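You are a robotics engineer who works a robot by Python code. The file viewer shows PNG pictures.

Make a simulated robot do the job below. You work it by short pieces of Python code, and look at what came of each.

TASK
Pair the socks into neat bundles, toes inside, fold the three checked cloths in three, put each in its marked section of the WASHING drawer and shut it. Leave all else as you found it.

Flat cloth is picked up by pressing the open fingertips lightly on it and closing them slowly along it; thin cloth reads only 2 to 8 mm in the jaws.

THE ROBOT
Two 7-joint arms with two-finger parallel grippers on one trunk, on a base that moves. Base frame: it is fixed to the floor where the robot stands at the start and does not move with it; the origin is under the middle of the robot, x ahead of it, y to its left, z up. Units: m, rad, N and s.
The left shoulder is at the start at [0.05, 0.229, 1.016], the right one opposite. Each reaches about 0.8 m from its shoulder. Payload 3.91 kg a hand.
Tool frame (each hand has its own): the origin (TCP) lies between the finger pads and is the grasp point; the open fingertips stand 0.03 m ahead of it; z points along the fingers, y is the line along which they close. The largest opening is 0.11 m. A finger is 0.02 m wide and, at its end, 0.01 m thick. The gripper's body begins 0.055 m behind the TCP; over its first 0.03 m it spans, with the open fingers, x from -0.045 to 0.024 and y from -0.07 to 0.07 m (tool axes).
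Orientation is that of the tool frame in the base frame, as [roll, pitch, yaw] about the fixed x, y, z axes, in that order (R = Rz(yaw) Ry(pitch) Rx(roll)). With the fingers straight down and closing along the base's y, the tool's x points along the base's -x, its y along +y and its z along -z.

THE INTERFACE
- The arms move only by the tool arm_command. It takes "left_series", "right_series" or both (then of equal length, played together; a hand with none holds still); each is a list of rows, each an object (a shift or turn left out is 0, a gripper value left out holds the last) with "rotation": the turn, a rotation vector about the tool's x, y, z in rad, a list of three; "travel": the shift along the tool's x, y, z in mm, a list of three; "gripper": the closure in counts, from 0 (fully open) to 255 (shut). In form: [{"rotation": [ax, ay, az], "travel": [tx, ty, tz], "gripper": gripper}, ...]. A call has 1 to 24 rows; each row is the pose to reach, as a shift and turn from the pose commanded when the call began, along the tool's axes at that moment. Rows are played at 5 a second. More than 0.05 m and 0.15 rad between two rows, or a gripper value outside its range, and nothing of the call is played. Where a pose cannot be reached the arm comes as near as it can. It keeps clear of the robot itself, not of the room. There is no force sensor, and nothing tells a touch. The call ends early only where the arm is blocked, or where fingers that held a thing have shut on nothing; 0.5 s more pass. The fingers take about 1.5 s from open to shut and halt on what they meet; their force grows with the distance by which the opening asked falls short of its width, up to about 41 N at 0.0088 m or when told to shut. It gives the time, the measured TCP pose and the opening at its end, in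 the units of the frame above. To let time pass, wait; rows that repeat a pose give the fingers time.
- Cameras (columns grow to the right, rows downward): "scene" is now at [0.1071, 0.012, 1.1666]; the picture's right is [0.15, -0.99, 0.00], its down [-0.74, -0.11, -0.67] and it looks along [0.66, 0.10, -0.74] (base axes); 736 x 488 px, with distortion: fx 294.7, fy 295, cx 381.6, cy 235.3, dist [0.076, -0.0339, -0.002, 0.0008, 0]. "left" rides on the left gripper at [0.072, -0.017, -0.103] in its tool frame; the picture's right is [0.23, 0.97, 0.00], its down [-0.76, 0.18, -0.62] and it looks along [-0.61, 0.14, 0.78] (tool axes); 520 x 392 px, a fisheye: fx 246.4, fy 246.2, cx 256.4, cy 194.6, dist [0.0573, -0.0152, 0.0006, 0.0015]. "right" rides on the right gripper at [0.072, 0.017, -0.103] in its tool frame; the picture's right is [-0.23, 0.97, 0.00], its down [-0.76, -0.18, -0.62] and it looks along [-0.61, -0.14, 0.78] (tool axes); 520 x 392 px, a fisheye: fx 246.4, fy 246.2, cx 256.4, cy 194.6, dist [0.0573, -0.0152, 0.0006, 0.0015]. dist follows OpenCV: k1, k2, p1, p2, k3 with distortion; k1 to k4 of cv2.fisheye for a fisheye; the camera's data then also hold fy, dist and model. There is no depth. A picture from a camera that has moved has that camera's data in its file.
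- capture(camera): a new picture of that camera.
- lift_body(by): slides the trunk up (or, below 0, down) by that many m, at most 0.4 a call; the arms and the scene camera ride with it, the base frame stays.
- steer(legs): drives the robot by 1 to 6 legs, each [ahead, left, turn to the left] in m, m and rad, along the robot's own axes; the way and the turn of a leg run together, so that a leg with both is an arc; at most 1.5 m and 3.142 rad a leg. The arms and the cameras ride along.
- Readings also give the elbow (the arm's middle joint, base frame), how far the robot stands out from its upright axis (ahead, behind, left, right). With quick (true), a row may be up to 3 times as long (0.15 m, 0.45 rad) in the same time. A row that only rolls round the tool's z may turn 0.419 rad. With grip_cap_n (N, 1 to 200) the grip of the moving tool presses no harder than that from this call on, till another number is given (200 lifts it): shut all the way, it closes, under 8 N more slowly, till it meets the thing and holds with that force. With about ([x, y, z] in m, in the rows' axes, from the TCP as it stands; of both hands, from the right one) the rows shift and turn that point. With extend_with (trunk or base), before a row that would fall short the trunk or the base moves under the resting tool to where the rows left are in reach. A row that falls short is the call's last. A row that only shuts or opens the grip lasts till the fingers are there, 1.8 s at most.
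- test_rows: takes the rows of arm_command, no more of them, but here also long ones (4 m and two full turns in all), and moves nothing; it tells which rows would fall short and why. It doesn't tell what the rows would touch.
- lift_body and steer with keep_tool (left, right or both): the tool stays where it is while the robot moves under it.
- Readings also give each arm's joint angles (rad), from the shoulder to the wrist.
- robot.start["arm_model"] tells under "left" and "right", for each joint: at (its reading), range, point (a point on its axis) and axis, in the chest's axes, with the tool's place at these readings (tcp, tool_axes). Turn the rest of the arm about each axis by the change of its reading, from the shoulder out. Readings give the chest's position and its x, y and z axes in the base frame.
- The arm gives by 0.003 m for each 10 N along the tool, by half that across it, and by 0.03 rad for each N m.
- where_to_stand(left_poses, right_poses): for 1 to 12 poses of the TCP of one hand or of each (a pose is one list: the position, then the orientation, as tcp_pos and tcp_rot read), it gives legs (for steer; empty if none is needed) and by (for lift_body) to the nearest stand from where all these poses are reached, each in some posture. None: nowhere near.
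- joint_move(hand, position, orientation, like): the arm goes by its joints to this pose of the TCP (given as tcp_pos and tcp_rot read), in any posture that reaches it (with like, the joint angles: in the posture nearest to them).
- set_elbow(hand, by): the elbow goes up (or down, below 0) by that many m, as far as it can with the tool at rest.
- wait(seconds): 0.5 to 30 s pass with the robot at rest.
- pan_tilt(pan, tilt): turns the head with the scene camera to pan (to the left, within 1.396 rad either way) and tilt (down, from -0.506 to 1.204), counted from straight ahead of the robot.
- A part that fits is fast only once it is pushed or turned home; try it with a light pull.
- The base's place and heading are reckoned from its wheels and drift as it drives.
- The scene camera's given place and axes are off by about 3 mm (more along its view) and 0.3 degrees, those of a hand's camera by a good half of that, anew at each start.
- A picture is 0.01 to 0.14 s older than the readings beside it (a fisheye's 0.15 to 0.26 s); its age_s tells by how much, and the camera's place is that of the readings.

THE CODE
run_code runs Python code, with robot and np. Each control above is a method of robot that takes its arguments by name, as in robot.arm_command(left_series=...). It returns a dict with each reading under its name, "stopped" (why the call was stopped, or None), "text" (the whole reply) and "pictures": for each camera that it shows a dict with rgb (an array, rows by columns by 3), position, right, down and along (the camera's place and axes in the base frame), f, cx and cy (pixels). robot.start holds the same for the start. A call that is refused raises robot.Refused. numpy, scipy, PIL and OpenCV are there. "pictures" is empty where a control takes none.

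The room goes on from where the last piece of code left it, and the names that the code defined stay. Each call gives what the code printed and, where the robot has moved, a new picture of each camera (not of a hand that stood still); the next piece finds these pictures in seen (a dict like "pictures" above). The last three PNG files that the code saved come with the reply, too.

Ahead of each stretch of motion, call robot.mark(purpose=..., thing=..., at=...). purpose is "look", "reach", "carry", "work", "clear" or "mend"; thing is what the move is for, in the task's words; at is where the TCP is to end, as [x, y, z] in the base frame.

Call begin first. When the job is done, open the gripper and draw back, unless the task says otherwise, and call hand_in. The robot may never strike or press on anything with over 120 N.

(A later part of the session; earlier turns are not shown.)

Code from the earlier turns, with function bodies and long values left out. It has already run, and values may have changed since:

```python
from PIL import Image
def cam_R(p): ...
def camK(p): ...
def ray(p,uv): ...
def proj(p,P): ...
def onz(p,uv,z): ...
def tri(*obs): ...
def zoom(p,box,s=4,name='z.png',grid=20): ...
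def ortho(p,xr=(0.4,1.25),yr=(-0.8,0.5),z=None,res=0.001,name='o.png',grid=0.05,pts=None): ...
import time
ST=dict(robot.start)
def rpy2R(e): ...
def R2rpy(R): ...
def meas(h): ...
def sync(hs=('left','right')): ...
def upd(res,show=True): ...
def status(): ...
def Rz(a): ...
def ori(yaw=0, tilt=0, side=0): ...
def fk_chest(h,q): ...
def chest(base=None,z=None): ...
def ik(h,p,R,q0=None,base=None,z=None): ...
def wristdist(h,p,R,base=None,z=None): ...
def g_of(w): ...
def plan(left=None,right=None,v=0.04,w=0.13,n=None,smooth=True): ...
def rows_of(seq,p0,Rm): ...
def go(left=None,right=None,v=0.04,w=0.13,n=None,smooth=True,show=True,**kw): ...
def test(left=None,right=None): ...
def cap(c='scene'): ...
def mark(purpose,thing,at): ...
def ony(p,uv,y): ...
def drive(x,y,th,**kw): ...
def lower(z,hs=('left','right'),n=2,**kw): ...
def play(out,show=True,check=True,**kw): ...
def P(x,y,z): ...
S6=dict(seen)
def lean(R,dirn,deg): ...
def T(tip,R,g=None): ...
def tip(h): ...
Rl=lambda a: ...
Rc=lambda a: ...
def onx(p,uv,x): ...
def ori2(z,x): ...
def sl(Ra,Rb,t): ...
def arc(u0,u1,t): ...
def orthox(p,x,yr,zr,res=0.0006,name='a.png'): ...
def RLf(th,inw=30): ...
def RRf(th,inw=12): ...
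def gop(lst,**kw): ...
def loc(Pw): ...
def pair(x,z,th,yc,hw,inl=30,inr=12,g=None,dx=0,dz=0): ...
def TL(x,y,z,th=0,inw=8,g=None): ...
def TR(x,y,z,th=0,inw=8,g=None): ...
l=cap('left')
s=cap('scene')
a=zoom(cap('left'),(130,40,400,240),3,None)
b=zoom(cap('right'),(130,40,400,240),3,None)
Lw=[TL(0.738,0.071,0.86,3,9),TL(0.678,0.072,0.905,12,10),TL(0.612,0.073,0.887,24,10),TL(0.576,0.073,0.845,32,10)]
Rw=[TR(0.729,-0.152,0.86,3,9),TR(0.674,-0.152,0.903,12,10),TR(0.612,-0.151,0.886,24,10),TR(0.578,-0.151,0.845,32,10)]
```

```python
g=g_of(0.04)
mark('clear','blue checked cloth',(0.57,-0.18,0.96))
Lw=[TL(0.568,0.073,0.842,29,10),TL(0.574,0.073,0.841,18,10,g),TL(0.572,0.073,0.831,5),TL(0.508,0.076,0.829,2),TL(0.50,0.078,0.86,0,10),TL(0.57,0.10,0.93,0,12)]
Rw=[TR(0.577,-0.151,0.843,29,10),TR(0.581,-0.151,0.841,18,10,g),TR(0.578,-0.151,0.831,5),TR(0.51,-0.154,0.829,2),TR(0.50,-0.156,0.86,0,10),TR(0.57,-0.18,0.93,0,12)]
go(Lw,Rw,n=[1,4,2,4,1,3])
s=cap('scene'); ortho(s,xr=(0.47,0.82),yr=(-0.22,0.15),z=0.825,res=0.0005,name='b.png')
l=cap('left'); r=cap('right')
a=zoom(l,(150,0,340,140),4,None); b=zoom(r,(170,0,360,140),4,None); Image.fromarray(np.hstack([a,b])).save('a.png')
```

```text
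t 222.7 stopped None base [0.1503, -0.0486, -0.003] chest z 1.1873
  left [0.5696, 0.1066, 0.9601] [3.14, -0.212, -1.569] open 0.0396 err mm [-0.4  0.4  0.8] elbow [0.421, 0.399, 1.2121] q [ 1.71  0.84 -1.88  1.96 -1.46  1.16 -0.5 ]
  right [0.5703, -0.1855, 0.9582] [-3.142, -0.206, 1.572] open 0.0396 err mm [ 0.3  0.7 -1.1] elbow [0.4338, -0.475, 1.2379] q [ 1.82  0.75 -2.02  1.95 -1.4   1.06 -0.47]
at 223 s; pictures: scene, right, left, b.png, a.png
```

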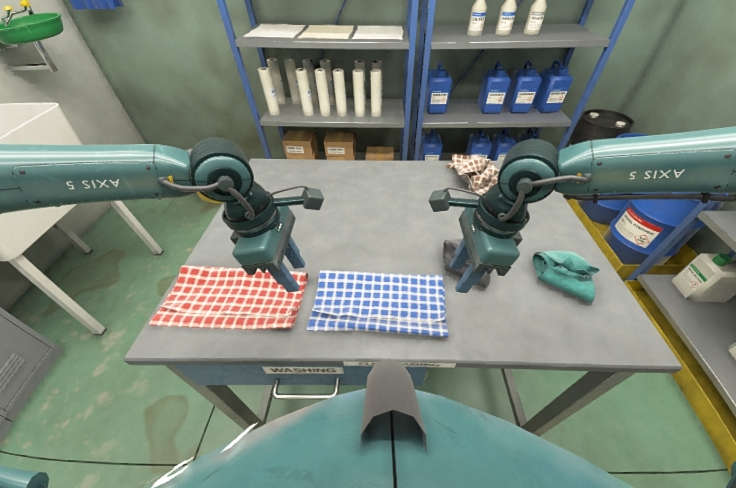

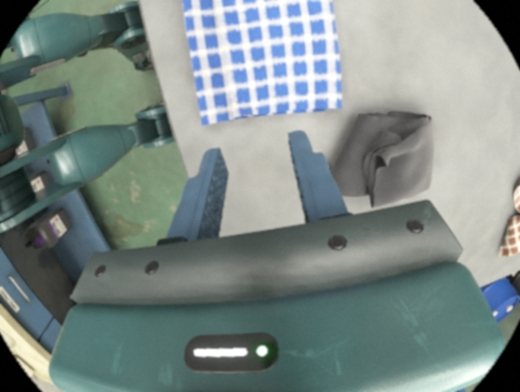

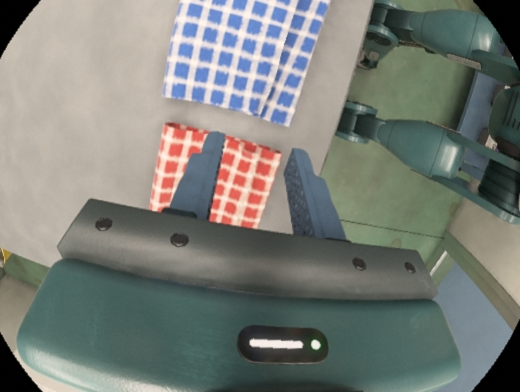

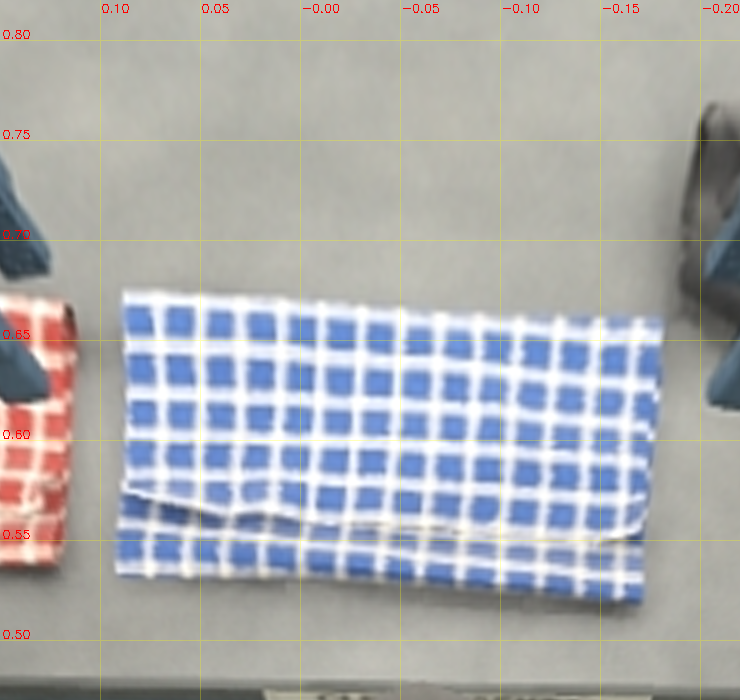

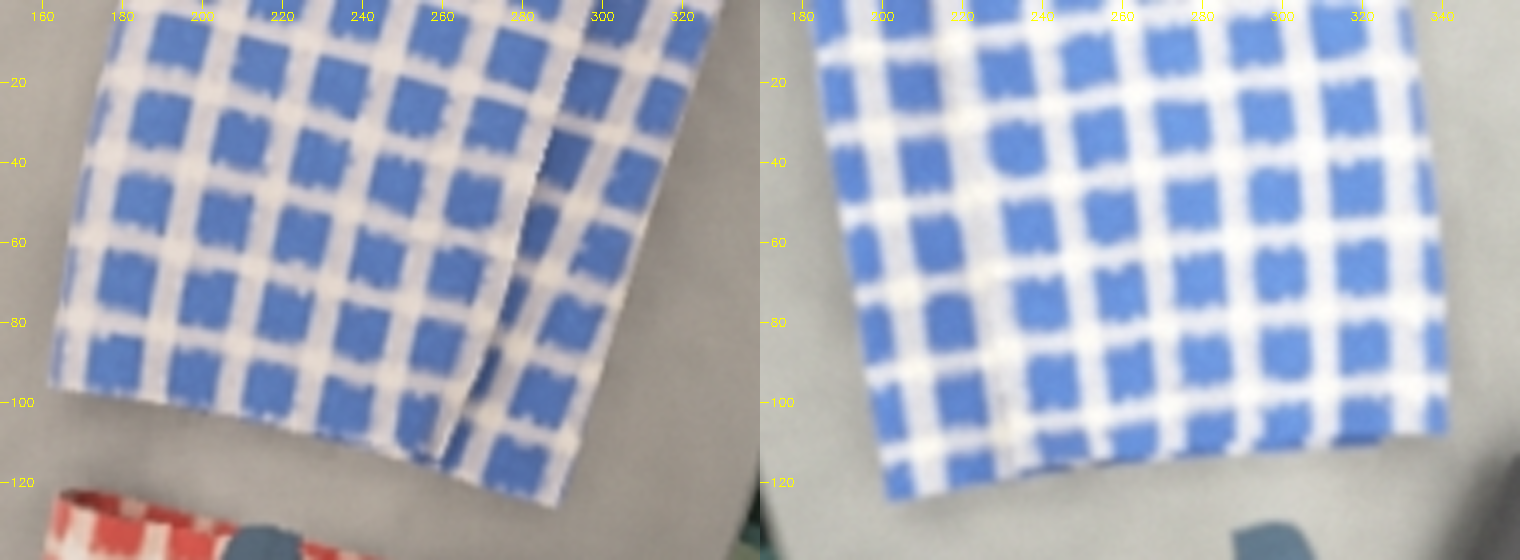

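```python
a=zoom(r,(0,0,200,280),4,None); b=zoom(l,(320,0,520,280),4,None); Image.fromarray(np.hstack([a,b])).save('a.png')
print(l['position'],r['position'],ST['robot x, y, heading'])
```

```text
[0.5868 0.0578 1.0755] [ 0.5871 -0.1357  1.074 ] [0.1503, -0.0486, -0.003]
at 223 s; pictures: a.png
```

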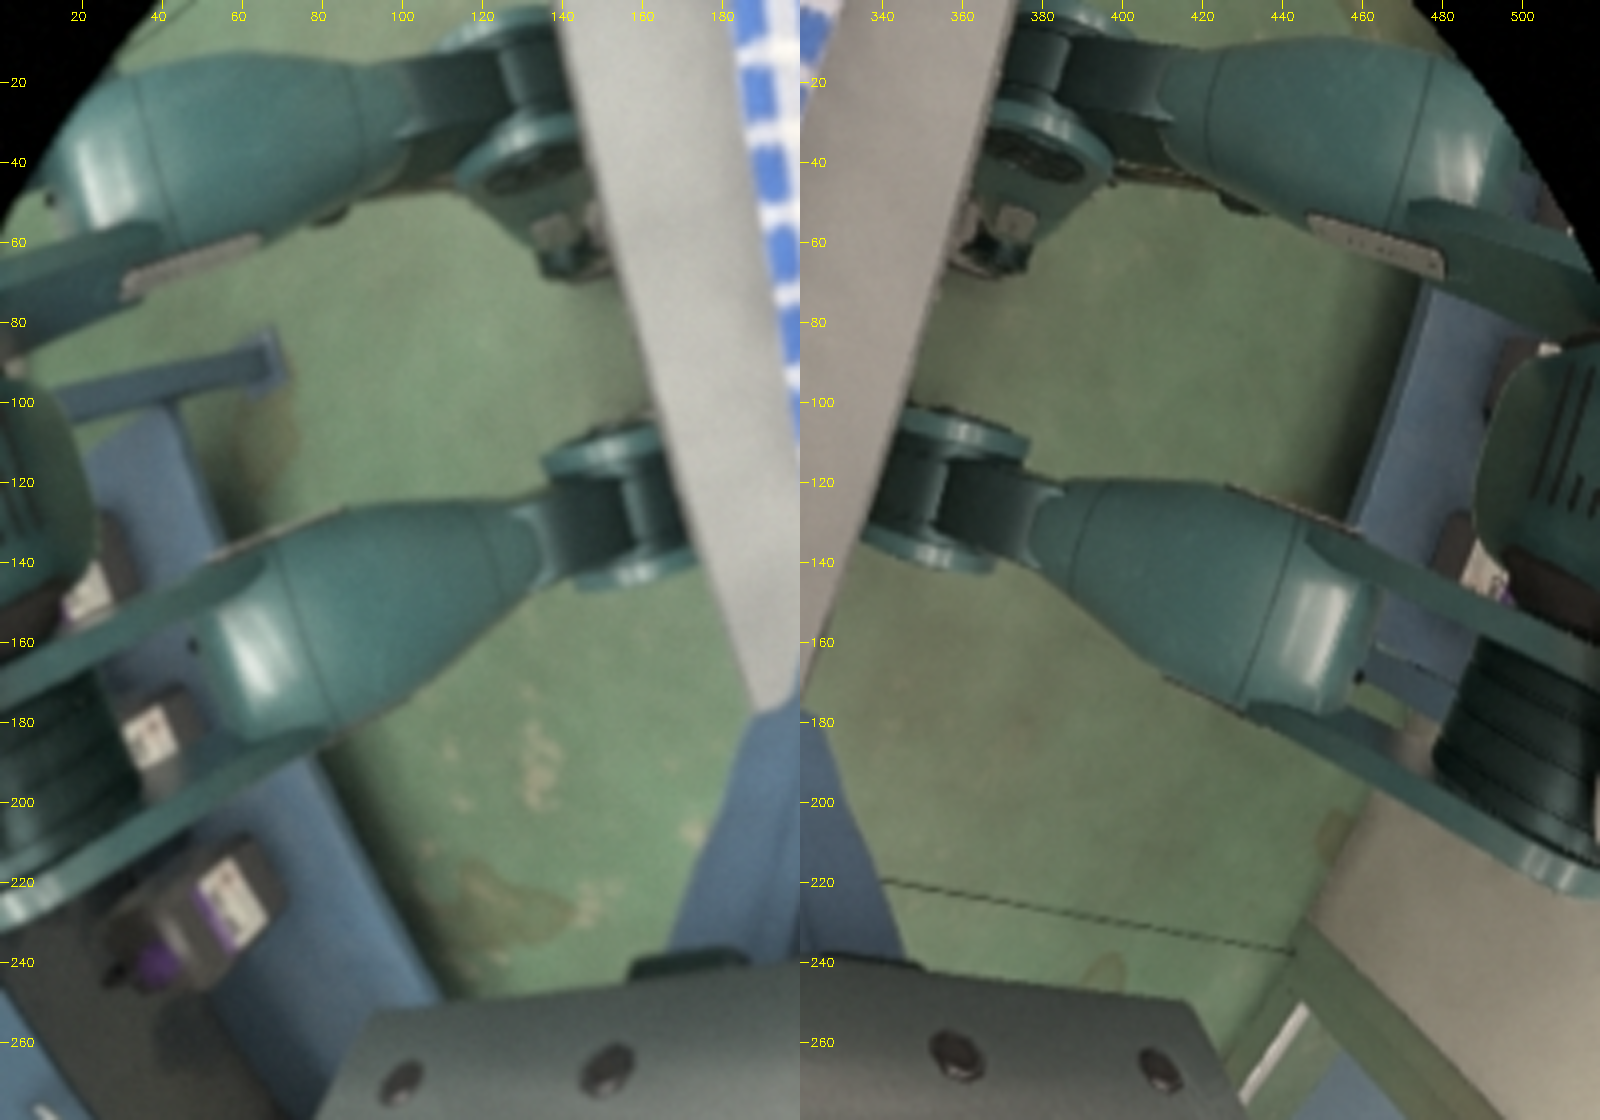

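```python
bx=P(*ST['robot x, y, heading'][:2],0)
for nme,a,b in [('R plate tip',(66,141),(471,51)),('L plate tip',(40,57),(446,134)),('R seam up',(76,160),(475,28)),('R seam low',(122,138),(422,27)),('L seam up',(36,33),(437,153)),('L seam low',(90,27),(389,137)),('R shield tip',(134,140),(409,22)),('L knee in',(130,30),(360,108))]:
    X,e=tri((r,a),(l,b)); print(nme,(X-bx).round(3),e)
```

```text
R plate tip [ 0.056 -0.083  0.711] [0.0025, 0.0025]
L plate tip [0.057 0.087 0.711] [0.0015, 0.0015]
R seam up [ 0.073 -0.123  0.723] [0.0013, 0.0013]
R seam low [ 0.096 -0.126  0.587] [0.0015, 0.0015]
L seam up [0.077 0.126 0.727] [0.0014, 0.0014]
L seam low [0.097 0.14  0.586] [0.0003, 0.0003]
R shield tip [ 0.098 -0.143  0.54 ] [0.0051, 0.0051]
L knee in [0.174 0.1   0.553] [0.0004, 0.0004]
at 223 s; pictures: none, as the robot has not moved
```

```python
mark('reach','brown checked cloth',(0.96,-0.46,0.9))
drive(0.312,-0.06,0.0)
s=cap('scene'); ortho(s,xr=(0.85,1.2),yr=(-0.57,-0.2),z=0.822,res=0.0005,name='b.png')
Ra=lean(ori(-190),(0.985,-0.174),27); pa=P(0.985,-0.46,0.82)
Rw=[T(pa+[-0.12,0.08,0.12],lean(ori(-150),(1,0),18),g_of(0.03)),T(pa+[-0.02,0,0.06],Ra)]
go(None,Rw,v=[0.04,0.035],w=0.14)
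r=cap('right'); ortho(r,xr=(0.9,1.12),yr=(-0.55,-0.3),z=0.821,res=0.0004,name='a.png',pts=[pa]); zoom(r,(120,20,380,240),4,'c.png');
```

```text
t 230.1 stopped stopped in leg 1: the robot was blocked; the commanded pose is now the measured one base [0.2726, -0.0559, 0.003] chest z 1.1874
  left [0.689, 0.0988, 0.9598] [3.14, -0.213, -1.566] open 0.0396 err mm [0. 0. 0.] elbow [0.5391, 0.3909, 1.212] q [ 1.71  0.84 -1.88  1.96 -1.46  1.16 -0.5 ]
  right [0.6908, -0.1937, 0.9581] [3.142, -0.206, 1.574] open 0.0396 err mm [0. 0. 0.] elbow [0.555, -0.484, 1.2379] q [ 1.82  0.75 -2.02  1.95 -1.4   1.06 -0.47]
t 234.0 stopped None base [0.2731, -0.0559, 0.003] chest z 1.1878
  left [0.6892, 0.0988, 0.9599] [3.14, -0.213, -1.566] open 0.0396 err mm [0.2 0.  0.1] elbow [0.5399, 0.391, 1.213] q [ 1.71  0.84 -1.88  1.96 -1.46  1.16 -0.5 ]
  right [0.9512, -0.4576, 0.908] [-3.14, -0.475, -0.176] open 0.0297 err mm [-0.4  0.   1.3] elbow [0.5811, -0.4549, 1.1721] q [ 1.54  0.64 -2.02  0.8  -1.43  0.78  0.39]
at 234 s; pictures: scene, right, left, b.png, a.png, c.png
```

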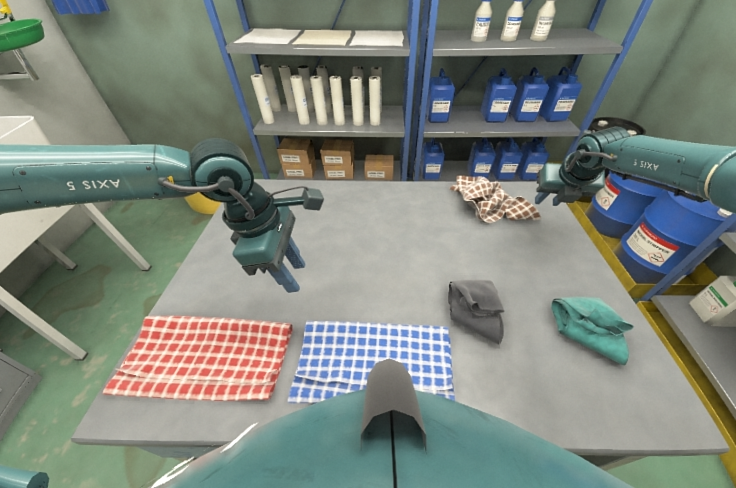

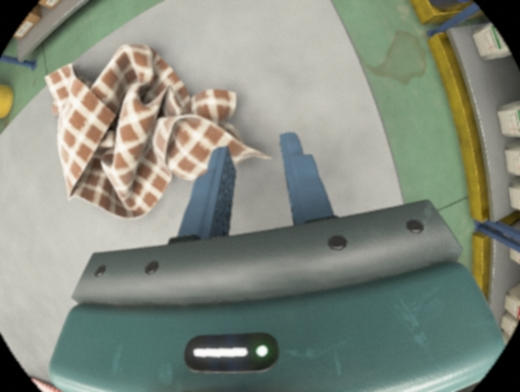

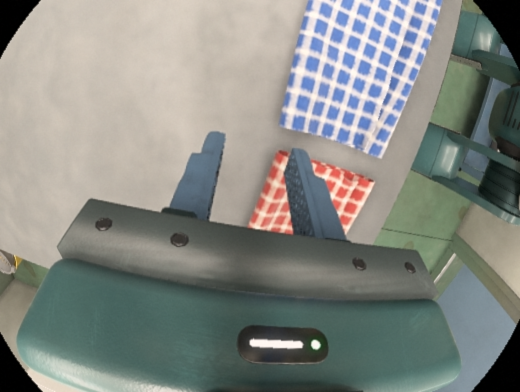

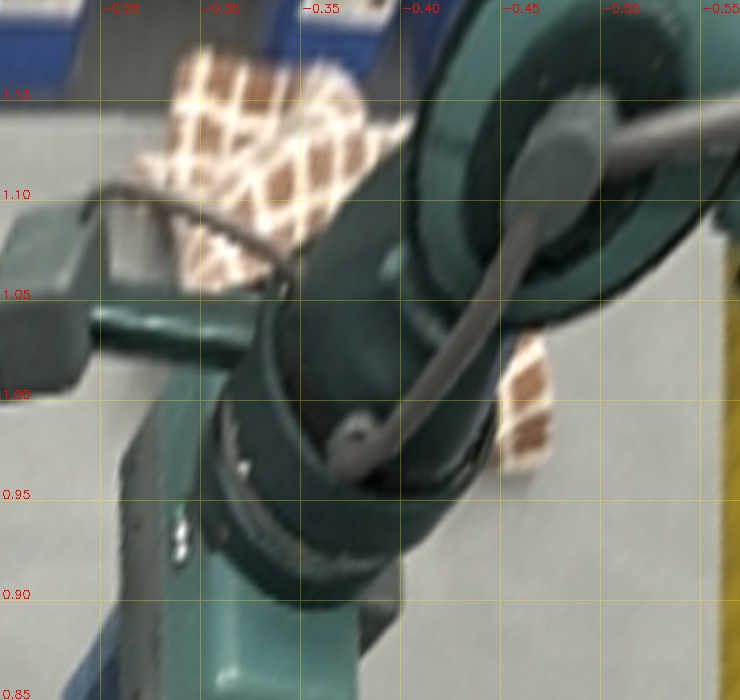

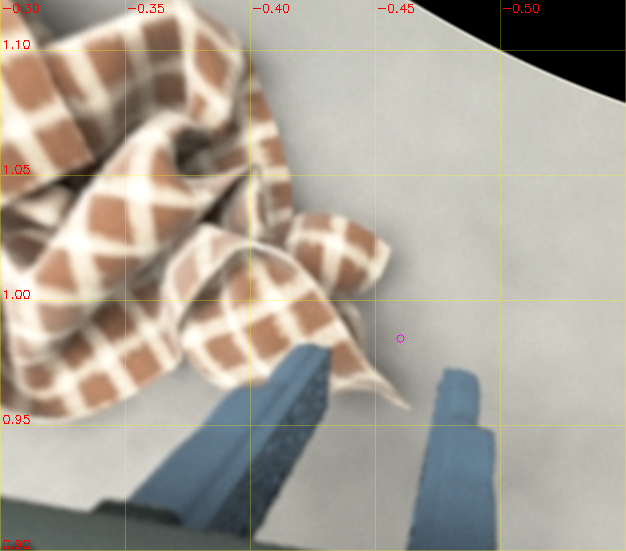

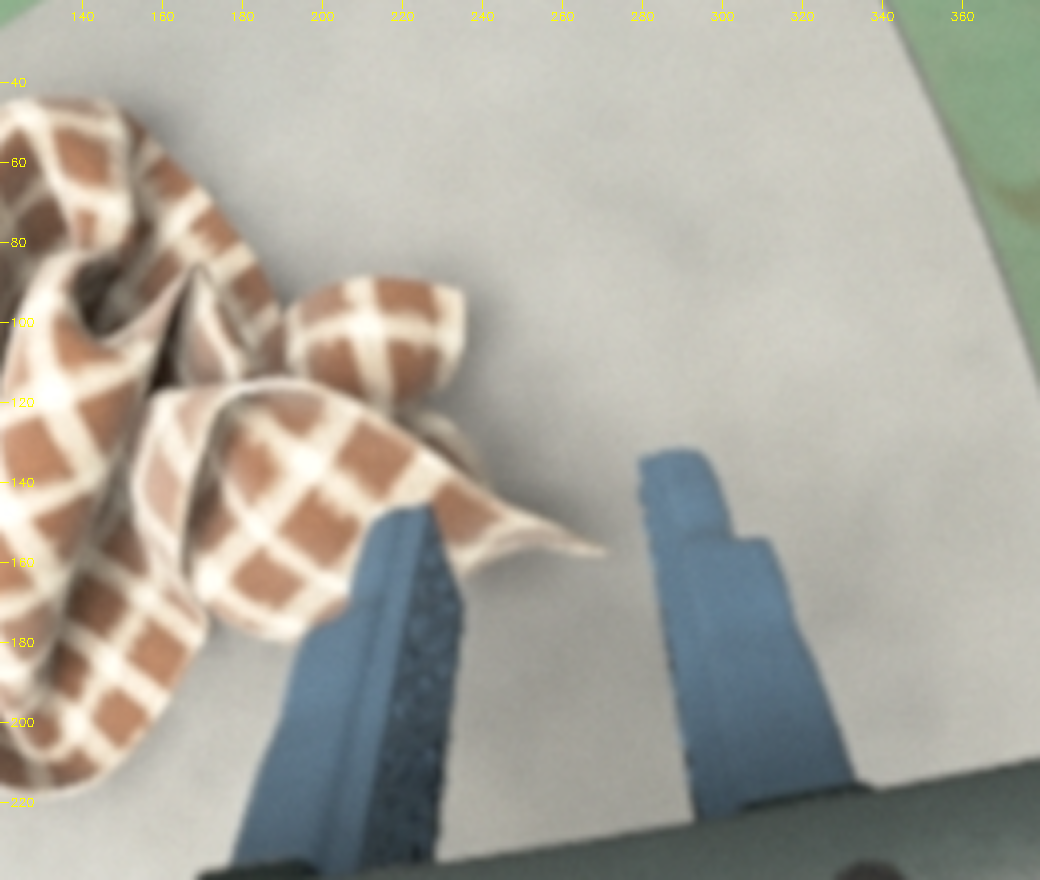

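```python
s=cap('scene')
print('table corners',onz(s,[(72,438),(729,449),(216,181)],0.82).round(3))
print('blue far corners',onz(s,[(305,322),(450,327)],0.828).round(3),'red',onz(s,[(147,316),(292,323)],0.828).round(3))
zoom(s,(480,175,570,235),12,'a.png')
a=zoom(S6['right'],(365,0,495,110),7,None); Image.fromarray(a).save('b.png')
```

```text
table corners [[ 0.488  0.395  0.82 ]
 [ 0.473 -0.555  0.82 ]
 [ 1.141  0.443  0.82 ]]
blue far corners [[ 0.667  0.089  0.828]
 [ 0.657 -0.185  0.828]] red [[0.684 0.388 0.828]
 [0.666 0.113 0.828]]
at 234 s; pictures: a.png, b.png
```

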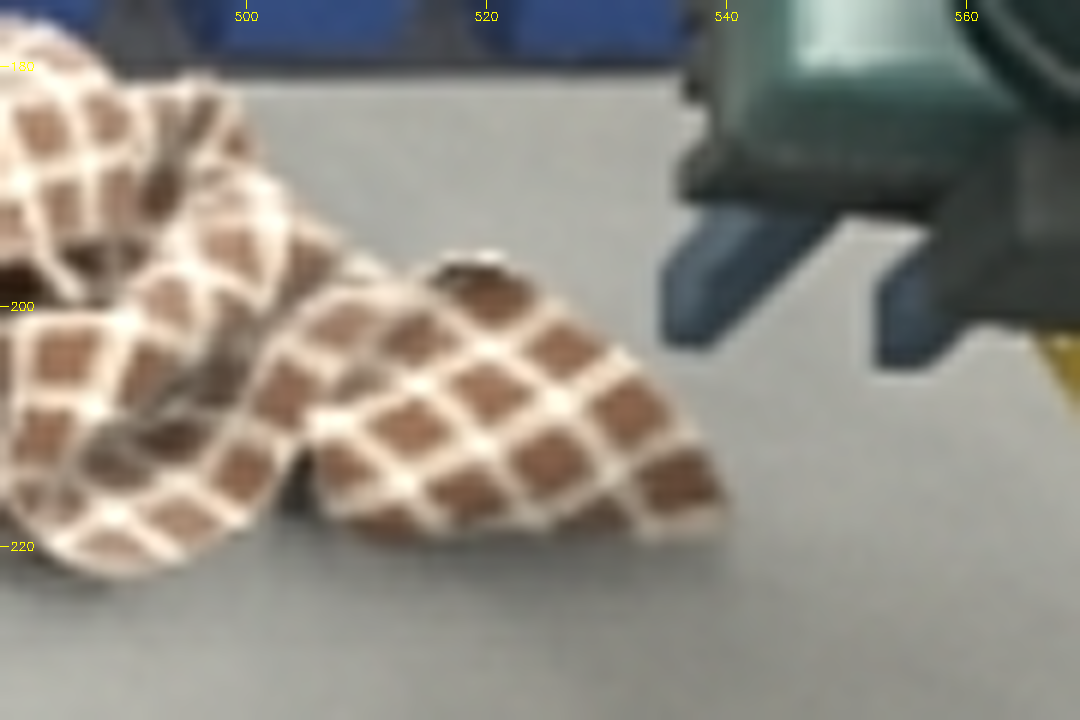

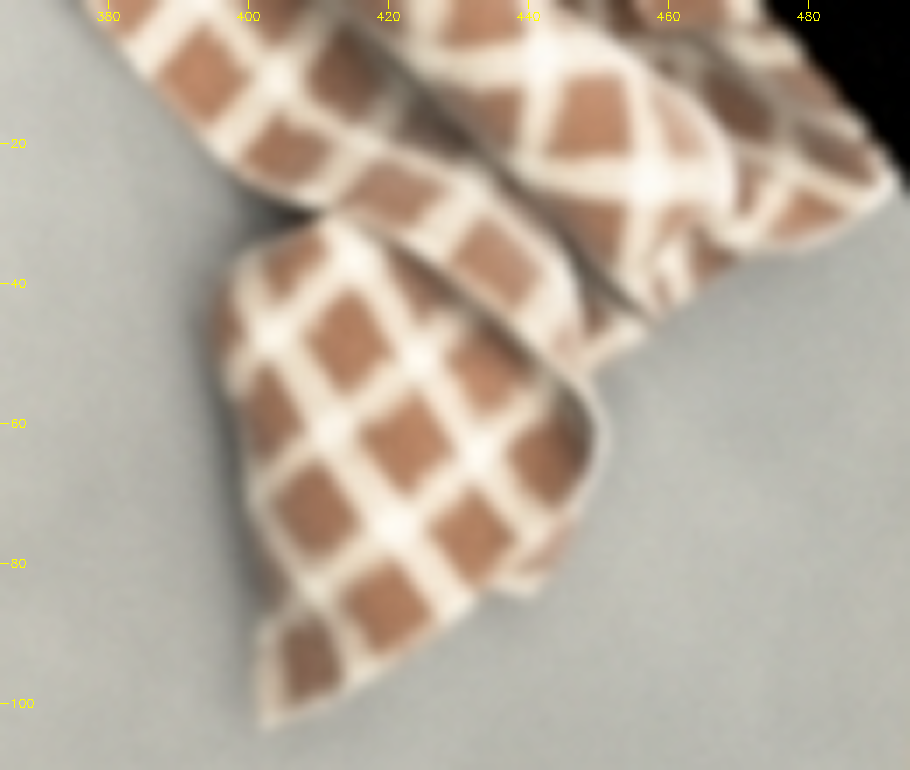

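```python
r=cap('right'); r6=S6['right']
print('tip',tri((s,(540,219)),(r,(271,157))),tri((s,(540,219)),(r,(271,157)),(r6,(402,104))))
print('edge1',tri((s,(537,210.5)),(r,(250,148))),tri((s,(537,210.5)),(r,(250,148)),(r6,(414.5,97))))
print('edge2',tri((s,(531,204)),(r,(228,134))),tri((s,(531,204)),(r,(228,134)),(r6,(430,87))))
print('cross2',tri((s,(526,208)),(r,(217,146)),(r6,(421,74))))
print('cross3',tri((s,(520,203.5)),(r,(198,135)),(r6,(433,64))))
print('cross1',tri((s,(530.5,214)),(r6,(409,84))))
print('low',tri((s,(534,219.5)),(r6,(401,88))))
```

```text
tip (array([ 0.9581, -0.464 ,  0.8297]), [0.0009, 0.0009]) (array([ 0.9582, -0.464 ,  0.8297]), [0.0008, 0.001, 0.0002])
edge1 (array([ 0.9704, -0.4536,  0.8481]), [0.0002, 0.0002]) (array([ 0.9698, -0.4529,  0.8467]), [0.0017, 0.0008, 0.0022])
edge2 (array([ 0.9865, -0.4426,  0.8556]), [0.0013, 0.0013]) (array([ 0.9864, -0.4419,  0.8546]), [0.0016, 0.0016, 0.0015])
cross2 (array([ 0.9816, -0.4289,  0.8457]), [0.0021, 0.0011, 0.0028])
cross3 (array([ 0.9961, -0.4185,  0.8492]), [0.0013, 0.0019, 0.002])
cross1 (array([ 0.9644, -0.4363,  0.8421]), [0.0009, 0.0009])
low (array([ 0.9594, -0.4461,  0.8282]), [0.0028, 0.0028])
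at 234 s; pictures: none, as the robot has not moved
```

```python
Ra=lean(ori(-100),(0.985,-0.174),27)
Rw=[T((0.968,-0.456,0.875),Ra,g_of(0.044)),T((0.972,-0.455,0.836),Ra)]
mark('reach','brown checked cloth',Rw[-1][0])
go(None,Rw,v=[0.03,0.013],w=0.14)
zoom(cap('right'),(130,40,400,240),4,'a.png'); zoom(cap('scene'),(480,165,590,240),10,'b.png');
```

```text
t 237.6 stopped None base [0.2731, -0.0559, 0.001] chest z 1.1878
  left [0.6892, 0.0987, 0.96] [3.14, -0.213, -1.566] open 0.0396 err mm [ 0.2 -0.1  0.2] elbow [0.5399, 0.391, 1.213] q [ 1.71  0.84 -1.88  1.96 -1.46  1.16 -0.5 ]
  right [0.9581, -0.452, 0.8637] [2.672, 0.004, 1.398] open 0.0452 err mm [-0.5  0.6  1. ] elbow [0.591, -0.4299, 1.1351] q [ 1.4   0.55 -1.91  0.62 -1.45  0.75 -1.26]
at 238 s; pictures: scene, right, a.png, b.png
```

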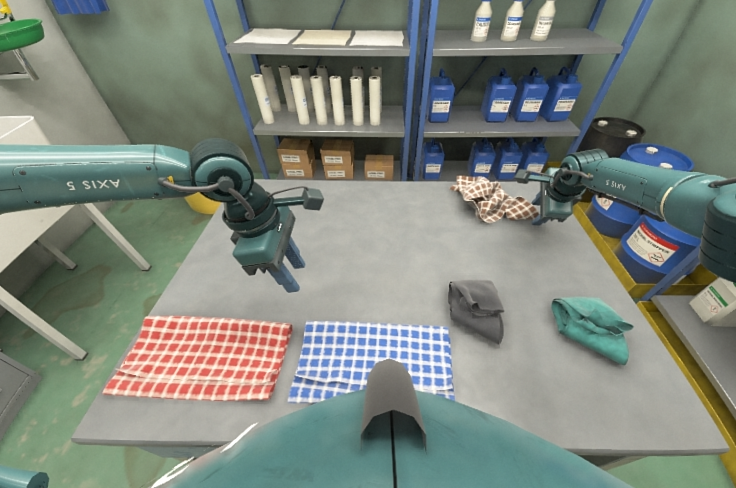

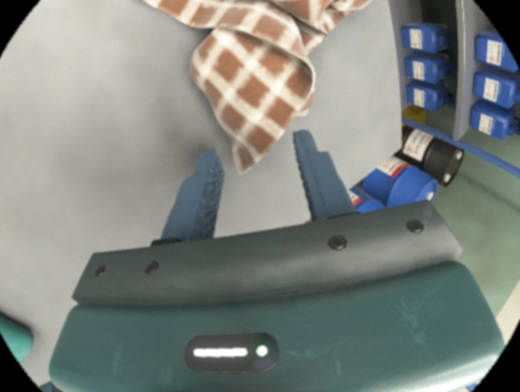

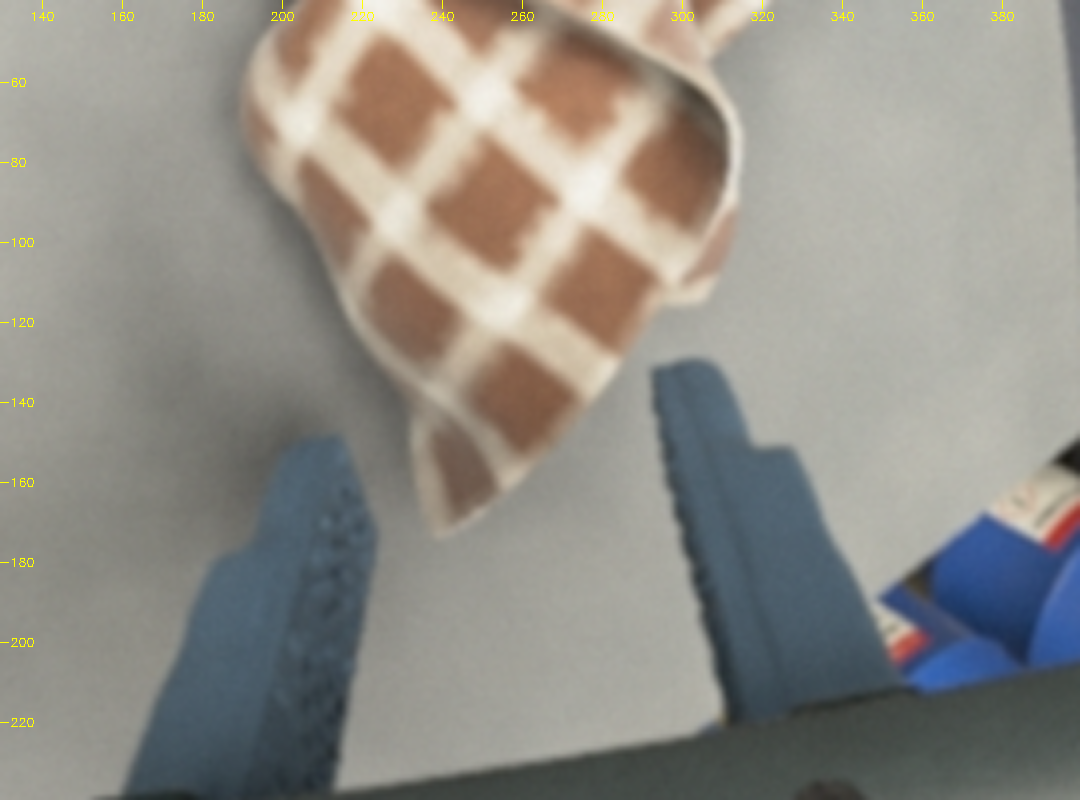

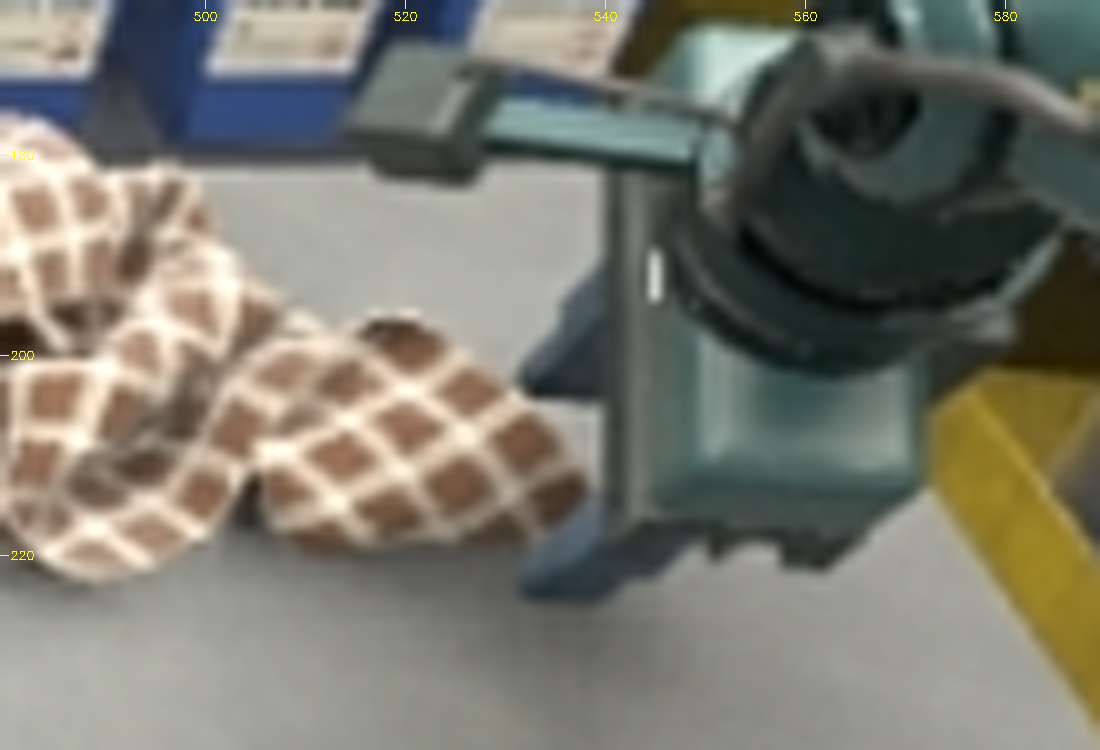

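```python
mark('work','brown checked cloth',T((0.968,-0.451,0.8255),Ra)[0])
go(None,[T((0.971,-0.452,0.8345),Ra,g_of(0.025)),T((0.969,-0.451,0.829),Ra,g_of(0.008)),T((0.968,-0.451,0.8255),Ra,255)],n=[3,3,2],smooth=False)
zoom(cap('right'),(130,40,400,240),4,'a.png');
```

```text
t 239.7 stopped None base [0.2731, -0.0559, 0.003] chest z 1.1878
  left [0.6892, 0.0988, 0.9599] [3.14, -0.213, -1.566] open 0.0396 err mm [0.2 0.  0.1] elbow [0.5399, 0.391, 1.213] q [ 1.71  0.84 -1.88  1.96 -1.46  1.16 -0.5 ]
  right [0.9539, -0.4486, 0.854] [2.67, 0.004, 1.398] open 0.0023 err mm [-0.7  0.   1.8] elbow [0.5891, -0.4329, 1.1318] q [ 1.39  0.56 -1.92  0.65 -1.47  0.73 -1.23]
at 240 s; pictures: scene, right, a.png
```

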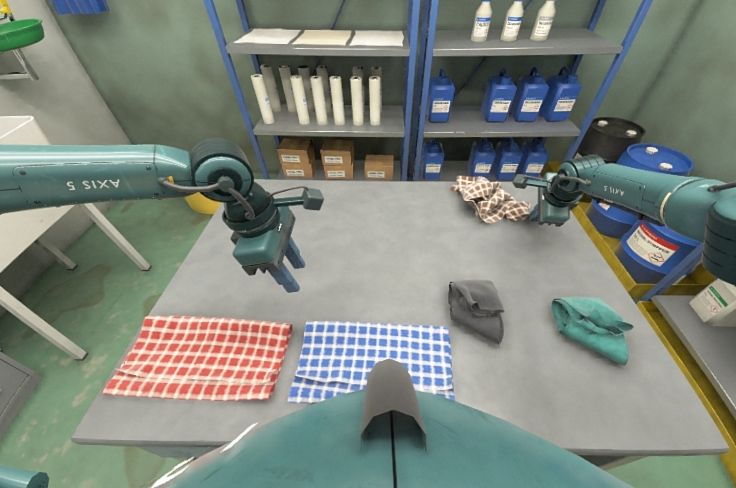

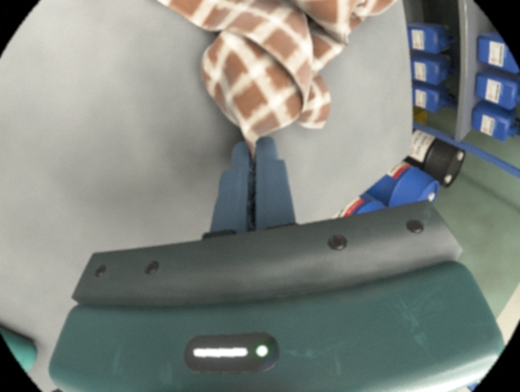

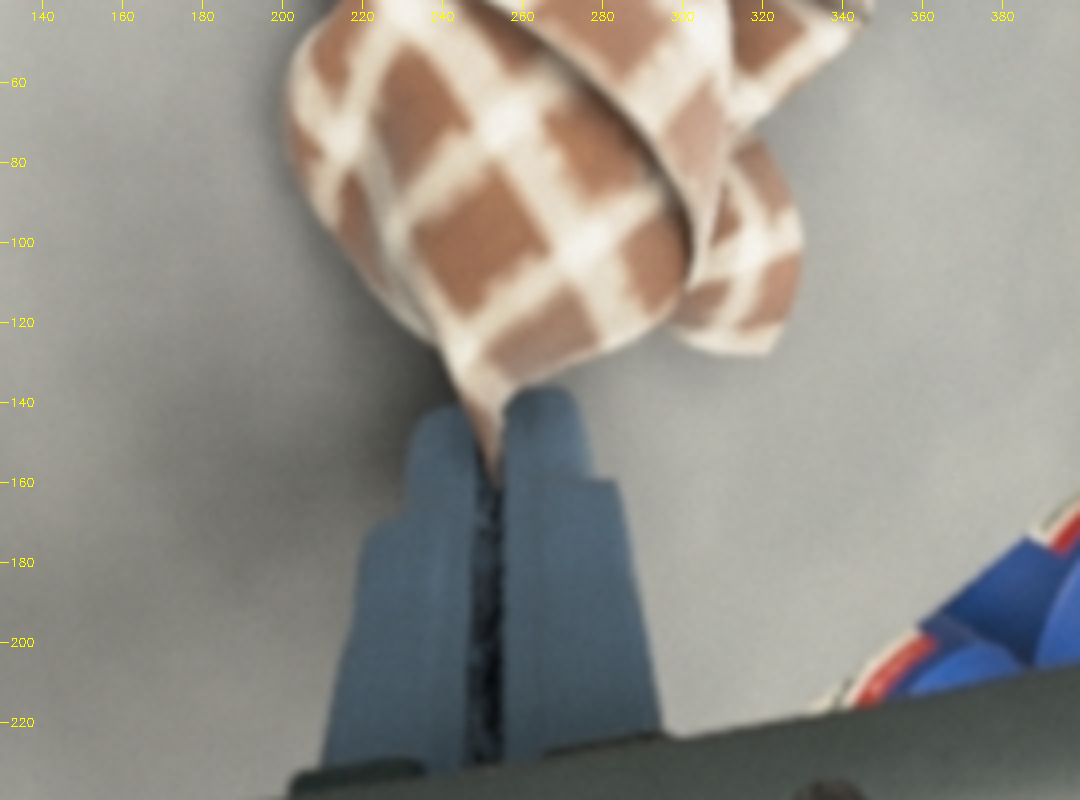

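```python
Rw=[T((0.965,-0.445,0.93),lean(ori(-98),(1,-0.1),27)),T((0.92,-0.37,1.14),lean(ori(-95),(1,0.2),27)),T((0.86,-0.25,1.28),lean(ori(-92),(0.7,0.7),25)),T((0.77,-0.14,1.30),lean(ori(-90),(0.2,1),25))]
Lw=[T((0.695,0.10,0.97),lean(ori(90),(0,-1),28)),T((0.70,0.10,1.02),lean(ori(90),(0,-1),50)),T((0.71,0.09,1.07),lean(ori(90),(0,-1),70)),T((0.72,0.07,1.10),lean(ori(90),(0,-1),80),g_of(0.045))]
mark('carry','brown checked cloth',Rw[-1][0])
go(Lw,Rw,v=0.04)
time.sleep(2.0)
l=cap('left'); r=cap('right'); s=cap('scene')
zoom(s,(310,0,570,300),4,'a.png'); zoom(l,(120,0,380,240),4,'b.png');
```

```text
t 244.1 stopped None base [0.2731, -0.0559, 0.003] chest z 1.1869
  left [0.7198, 0.0997, 1.1055] [-3.138, -1.395, -1.573] open 0.0432 err mm [-0.2  0.2  0.3] elbow [0.4651, 0.4461, 1.1557] q [ 1.34  1.14 -1.43  1.77 -0.29  0.95 -1.51]
  right [0.7668, -0.1528, 1.329] [3.047, -0.426, 1.592] open 0.0023 err mm [-0.7 -0.4  1.8] elbow [0.5491, -0.405, 1.3611] q [ 2.23  0.46 -1.62  1.14 -0.87  1.66 -0.73]
at 246 s; pictures: scene, right, left, a.png, b.png
```

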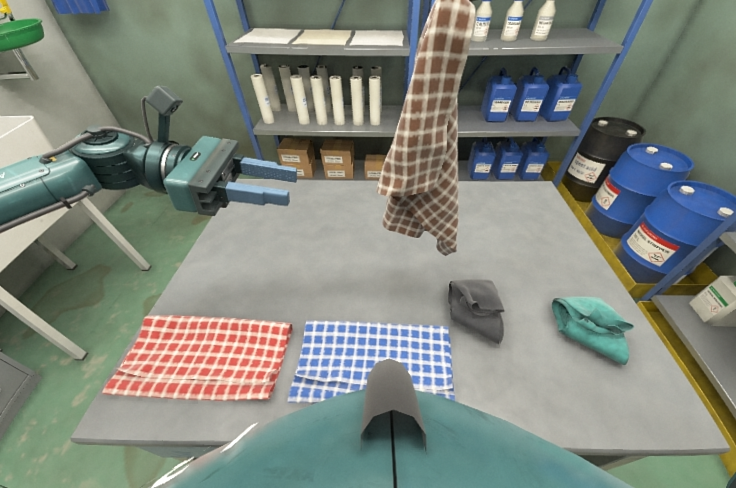

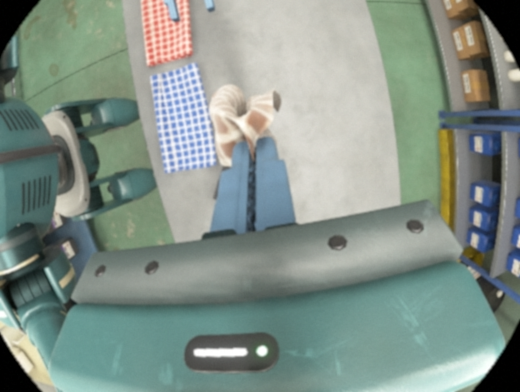

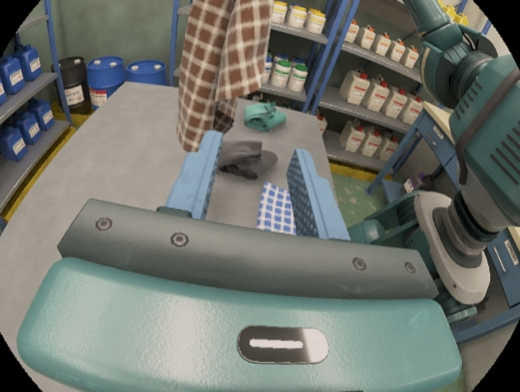

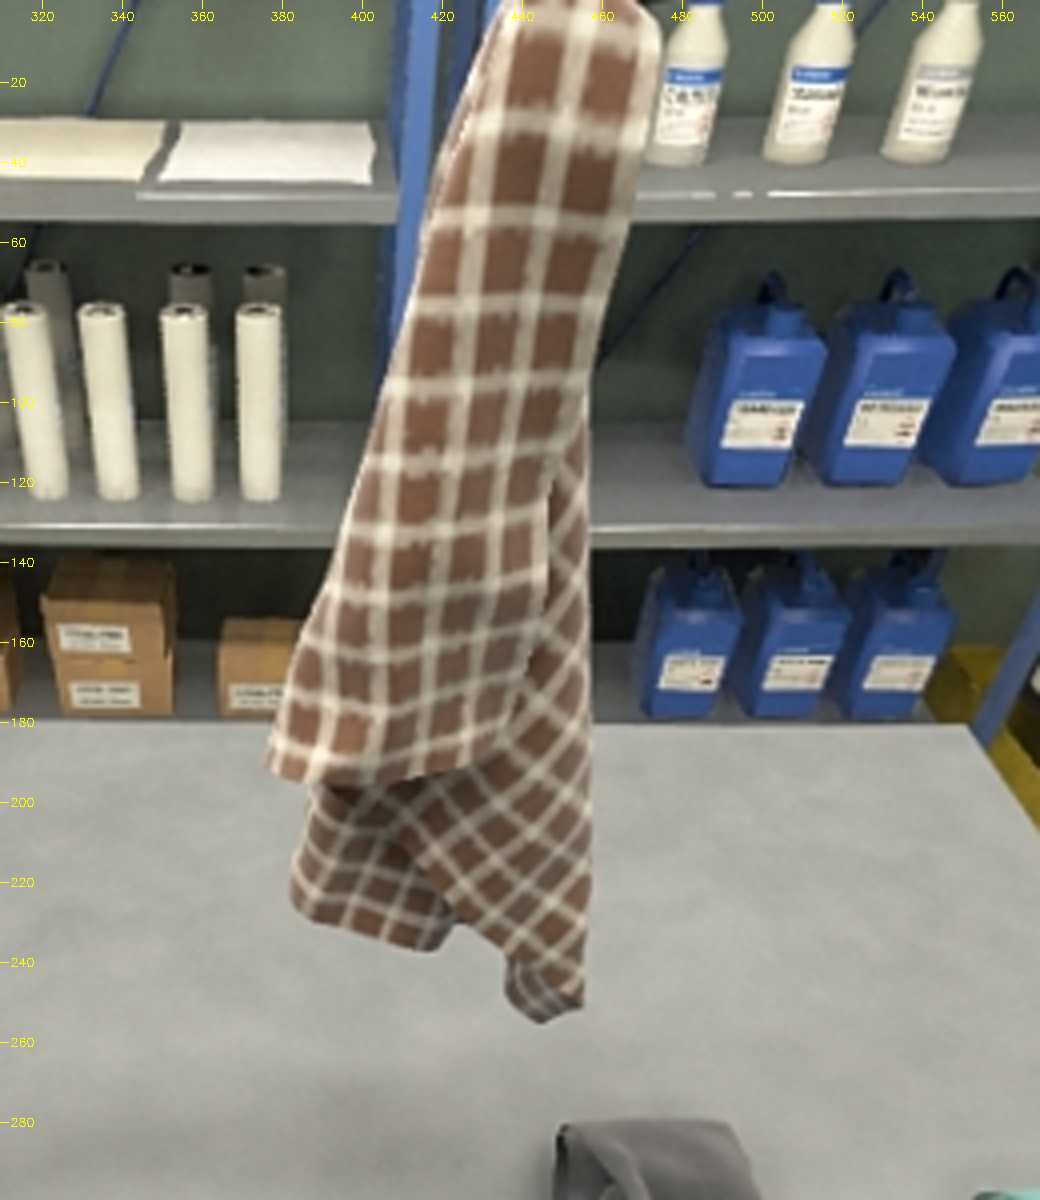

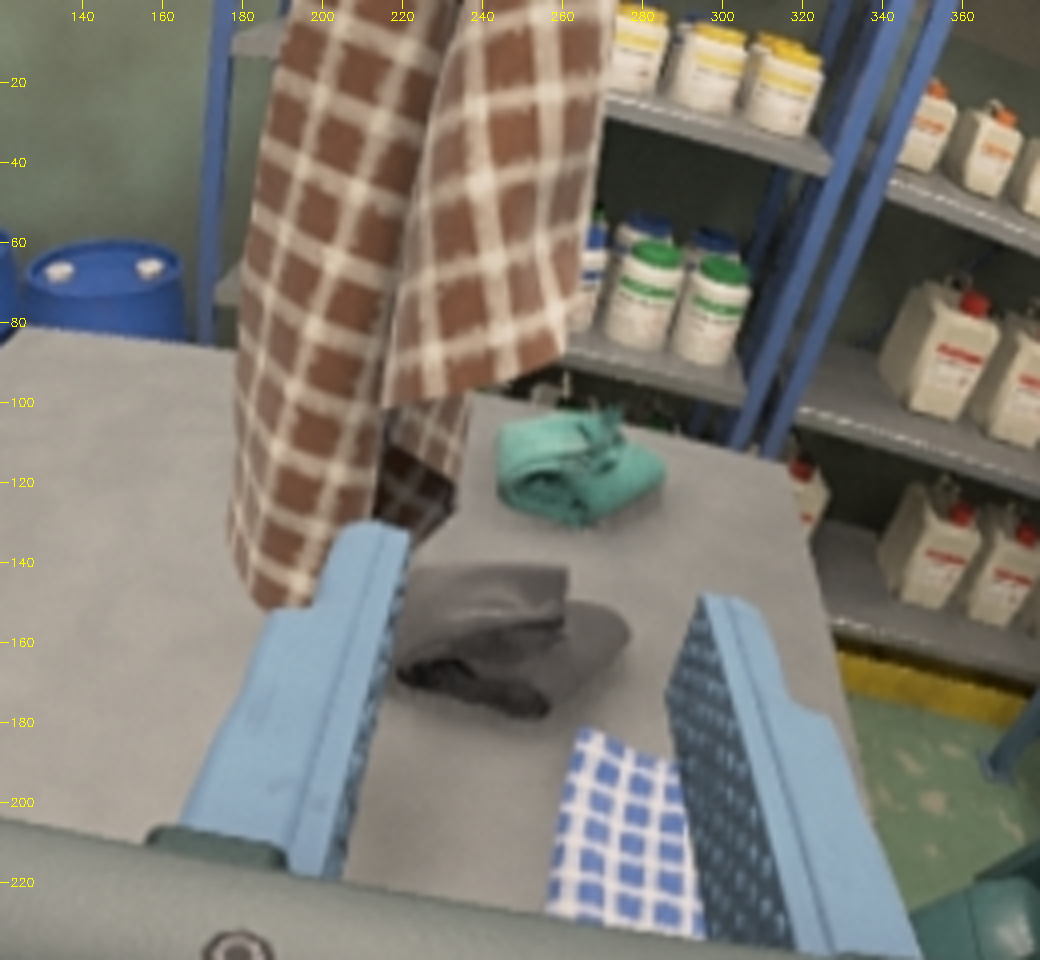

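```python
print('B',tri((s,(376,191)),(l,(215.5,101))))
print('s1',[tri((s,q),(l,(228,99))) for q in[(381,193),(388,195)]])
print('s2',[tri((s,q),(l,(246,95))) for q in[(388,195),(403,195)]])
print('s3',[tri((s,q),(l,(260,88))) for q in[(388,195),(403,195),(416,193)]])
print('back lobe',tri((s,(383,225)),(l,(178,135))),tri((s,(383,225)),(l,(200,150))))
zoom(s,(365,140,455,245),10,'a.png'); zoom(r,(180,60,320,200),7,'b.png');
```

```text
B (array([ 0.7617, -0.0481,  1.0647]), [0.0006, 0.0006])
s1 [(array([ 0.7502, -0.0555,  1.0675]), [0.0009, 0.0009]), (array([ 0.751 , -0.0662,  1.0624]), [0.0015, 0.0015])]
s2 [(array([ 0.7331, -0.0651,  1.074 ]), [0.0031, 0.0031]), (array([ 0.7349, -0.0861,  1.0678]), [0.0073, 0.0073])]
s3 [(array([ 0.7196, -0.065 ,  1.0852]), [0.0022, 0.0022]), (array([ 0.7204, -0.0852,  1.08  ]), [0.0062, 0.0062]), (array([ 0.7216, -0.1023,  1.0771]), [0.0109, 0.0109])]
back lobe (array([ 0.7972, -0.0656,  0.9805]), [0.0175, 0.0175]) (array([ 0.774 , -0.0601,  0.9818]), [0.0018, 0.0018])
at 246 s; pictures: a.png, b.png
```

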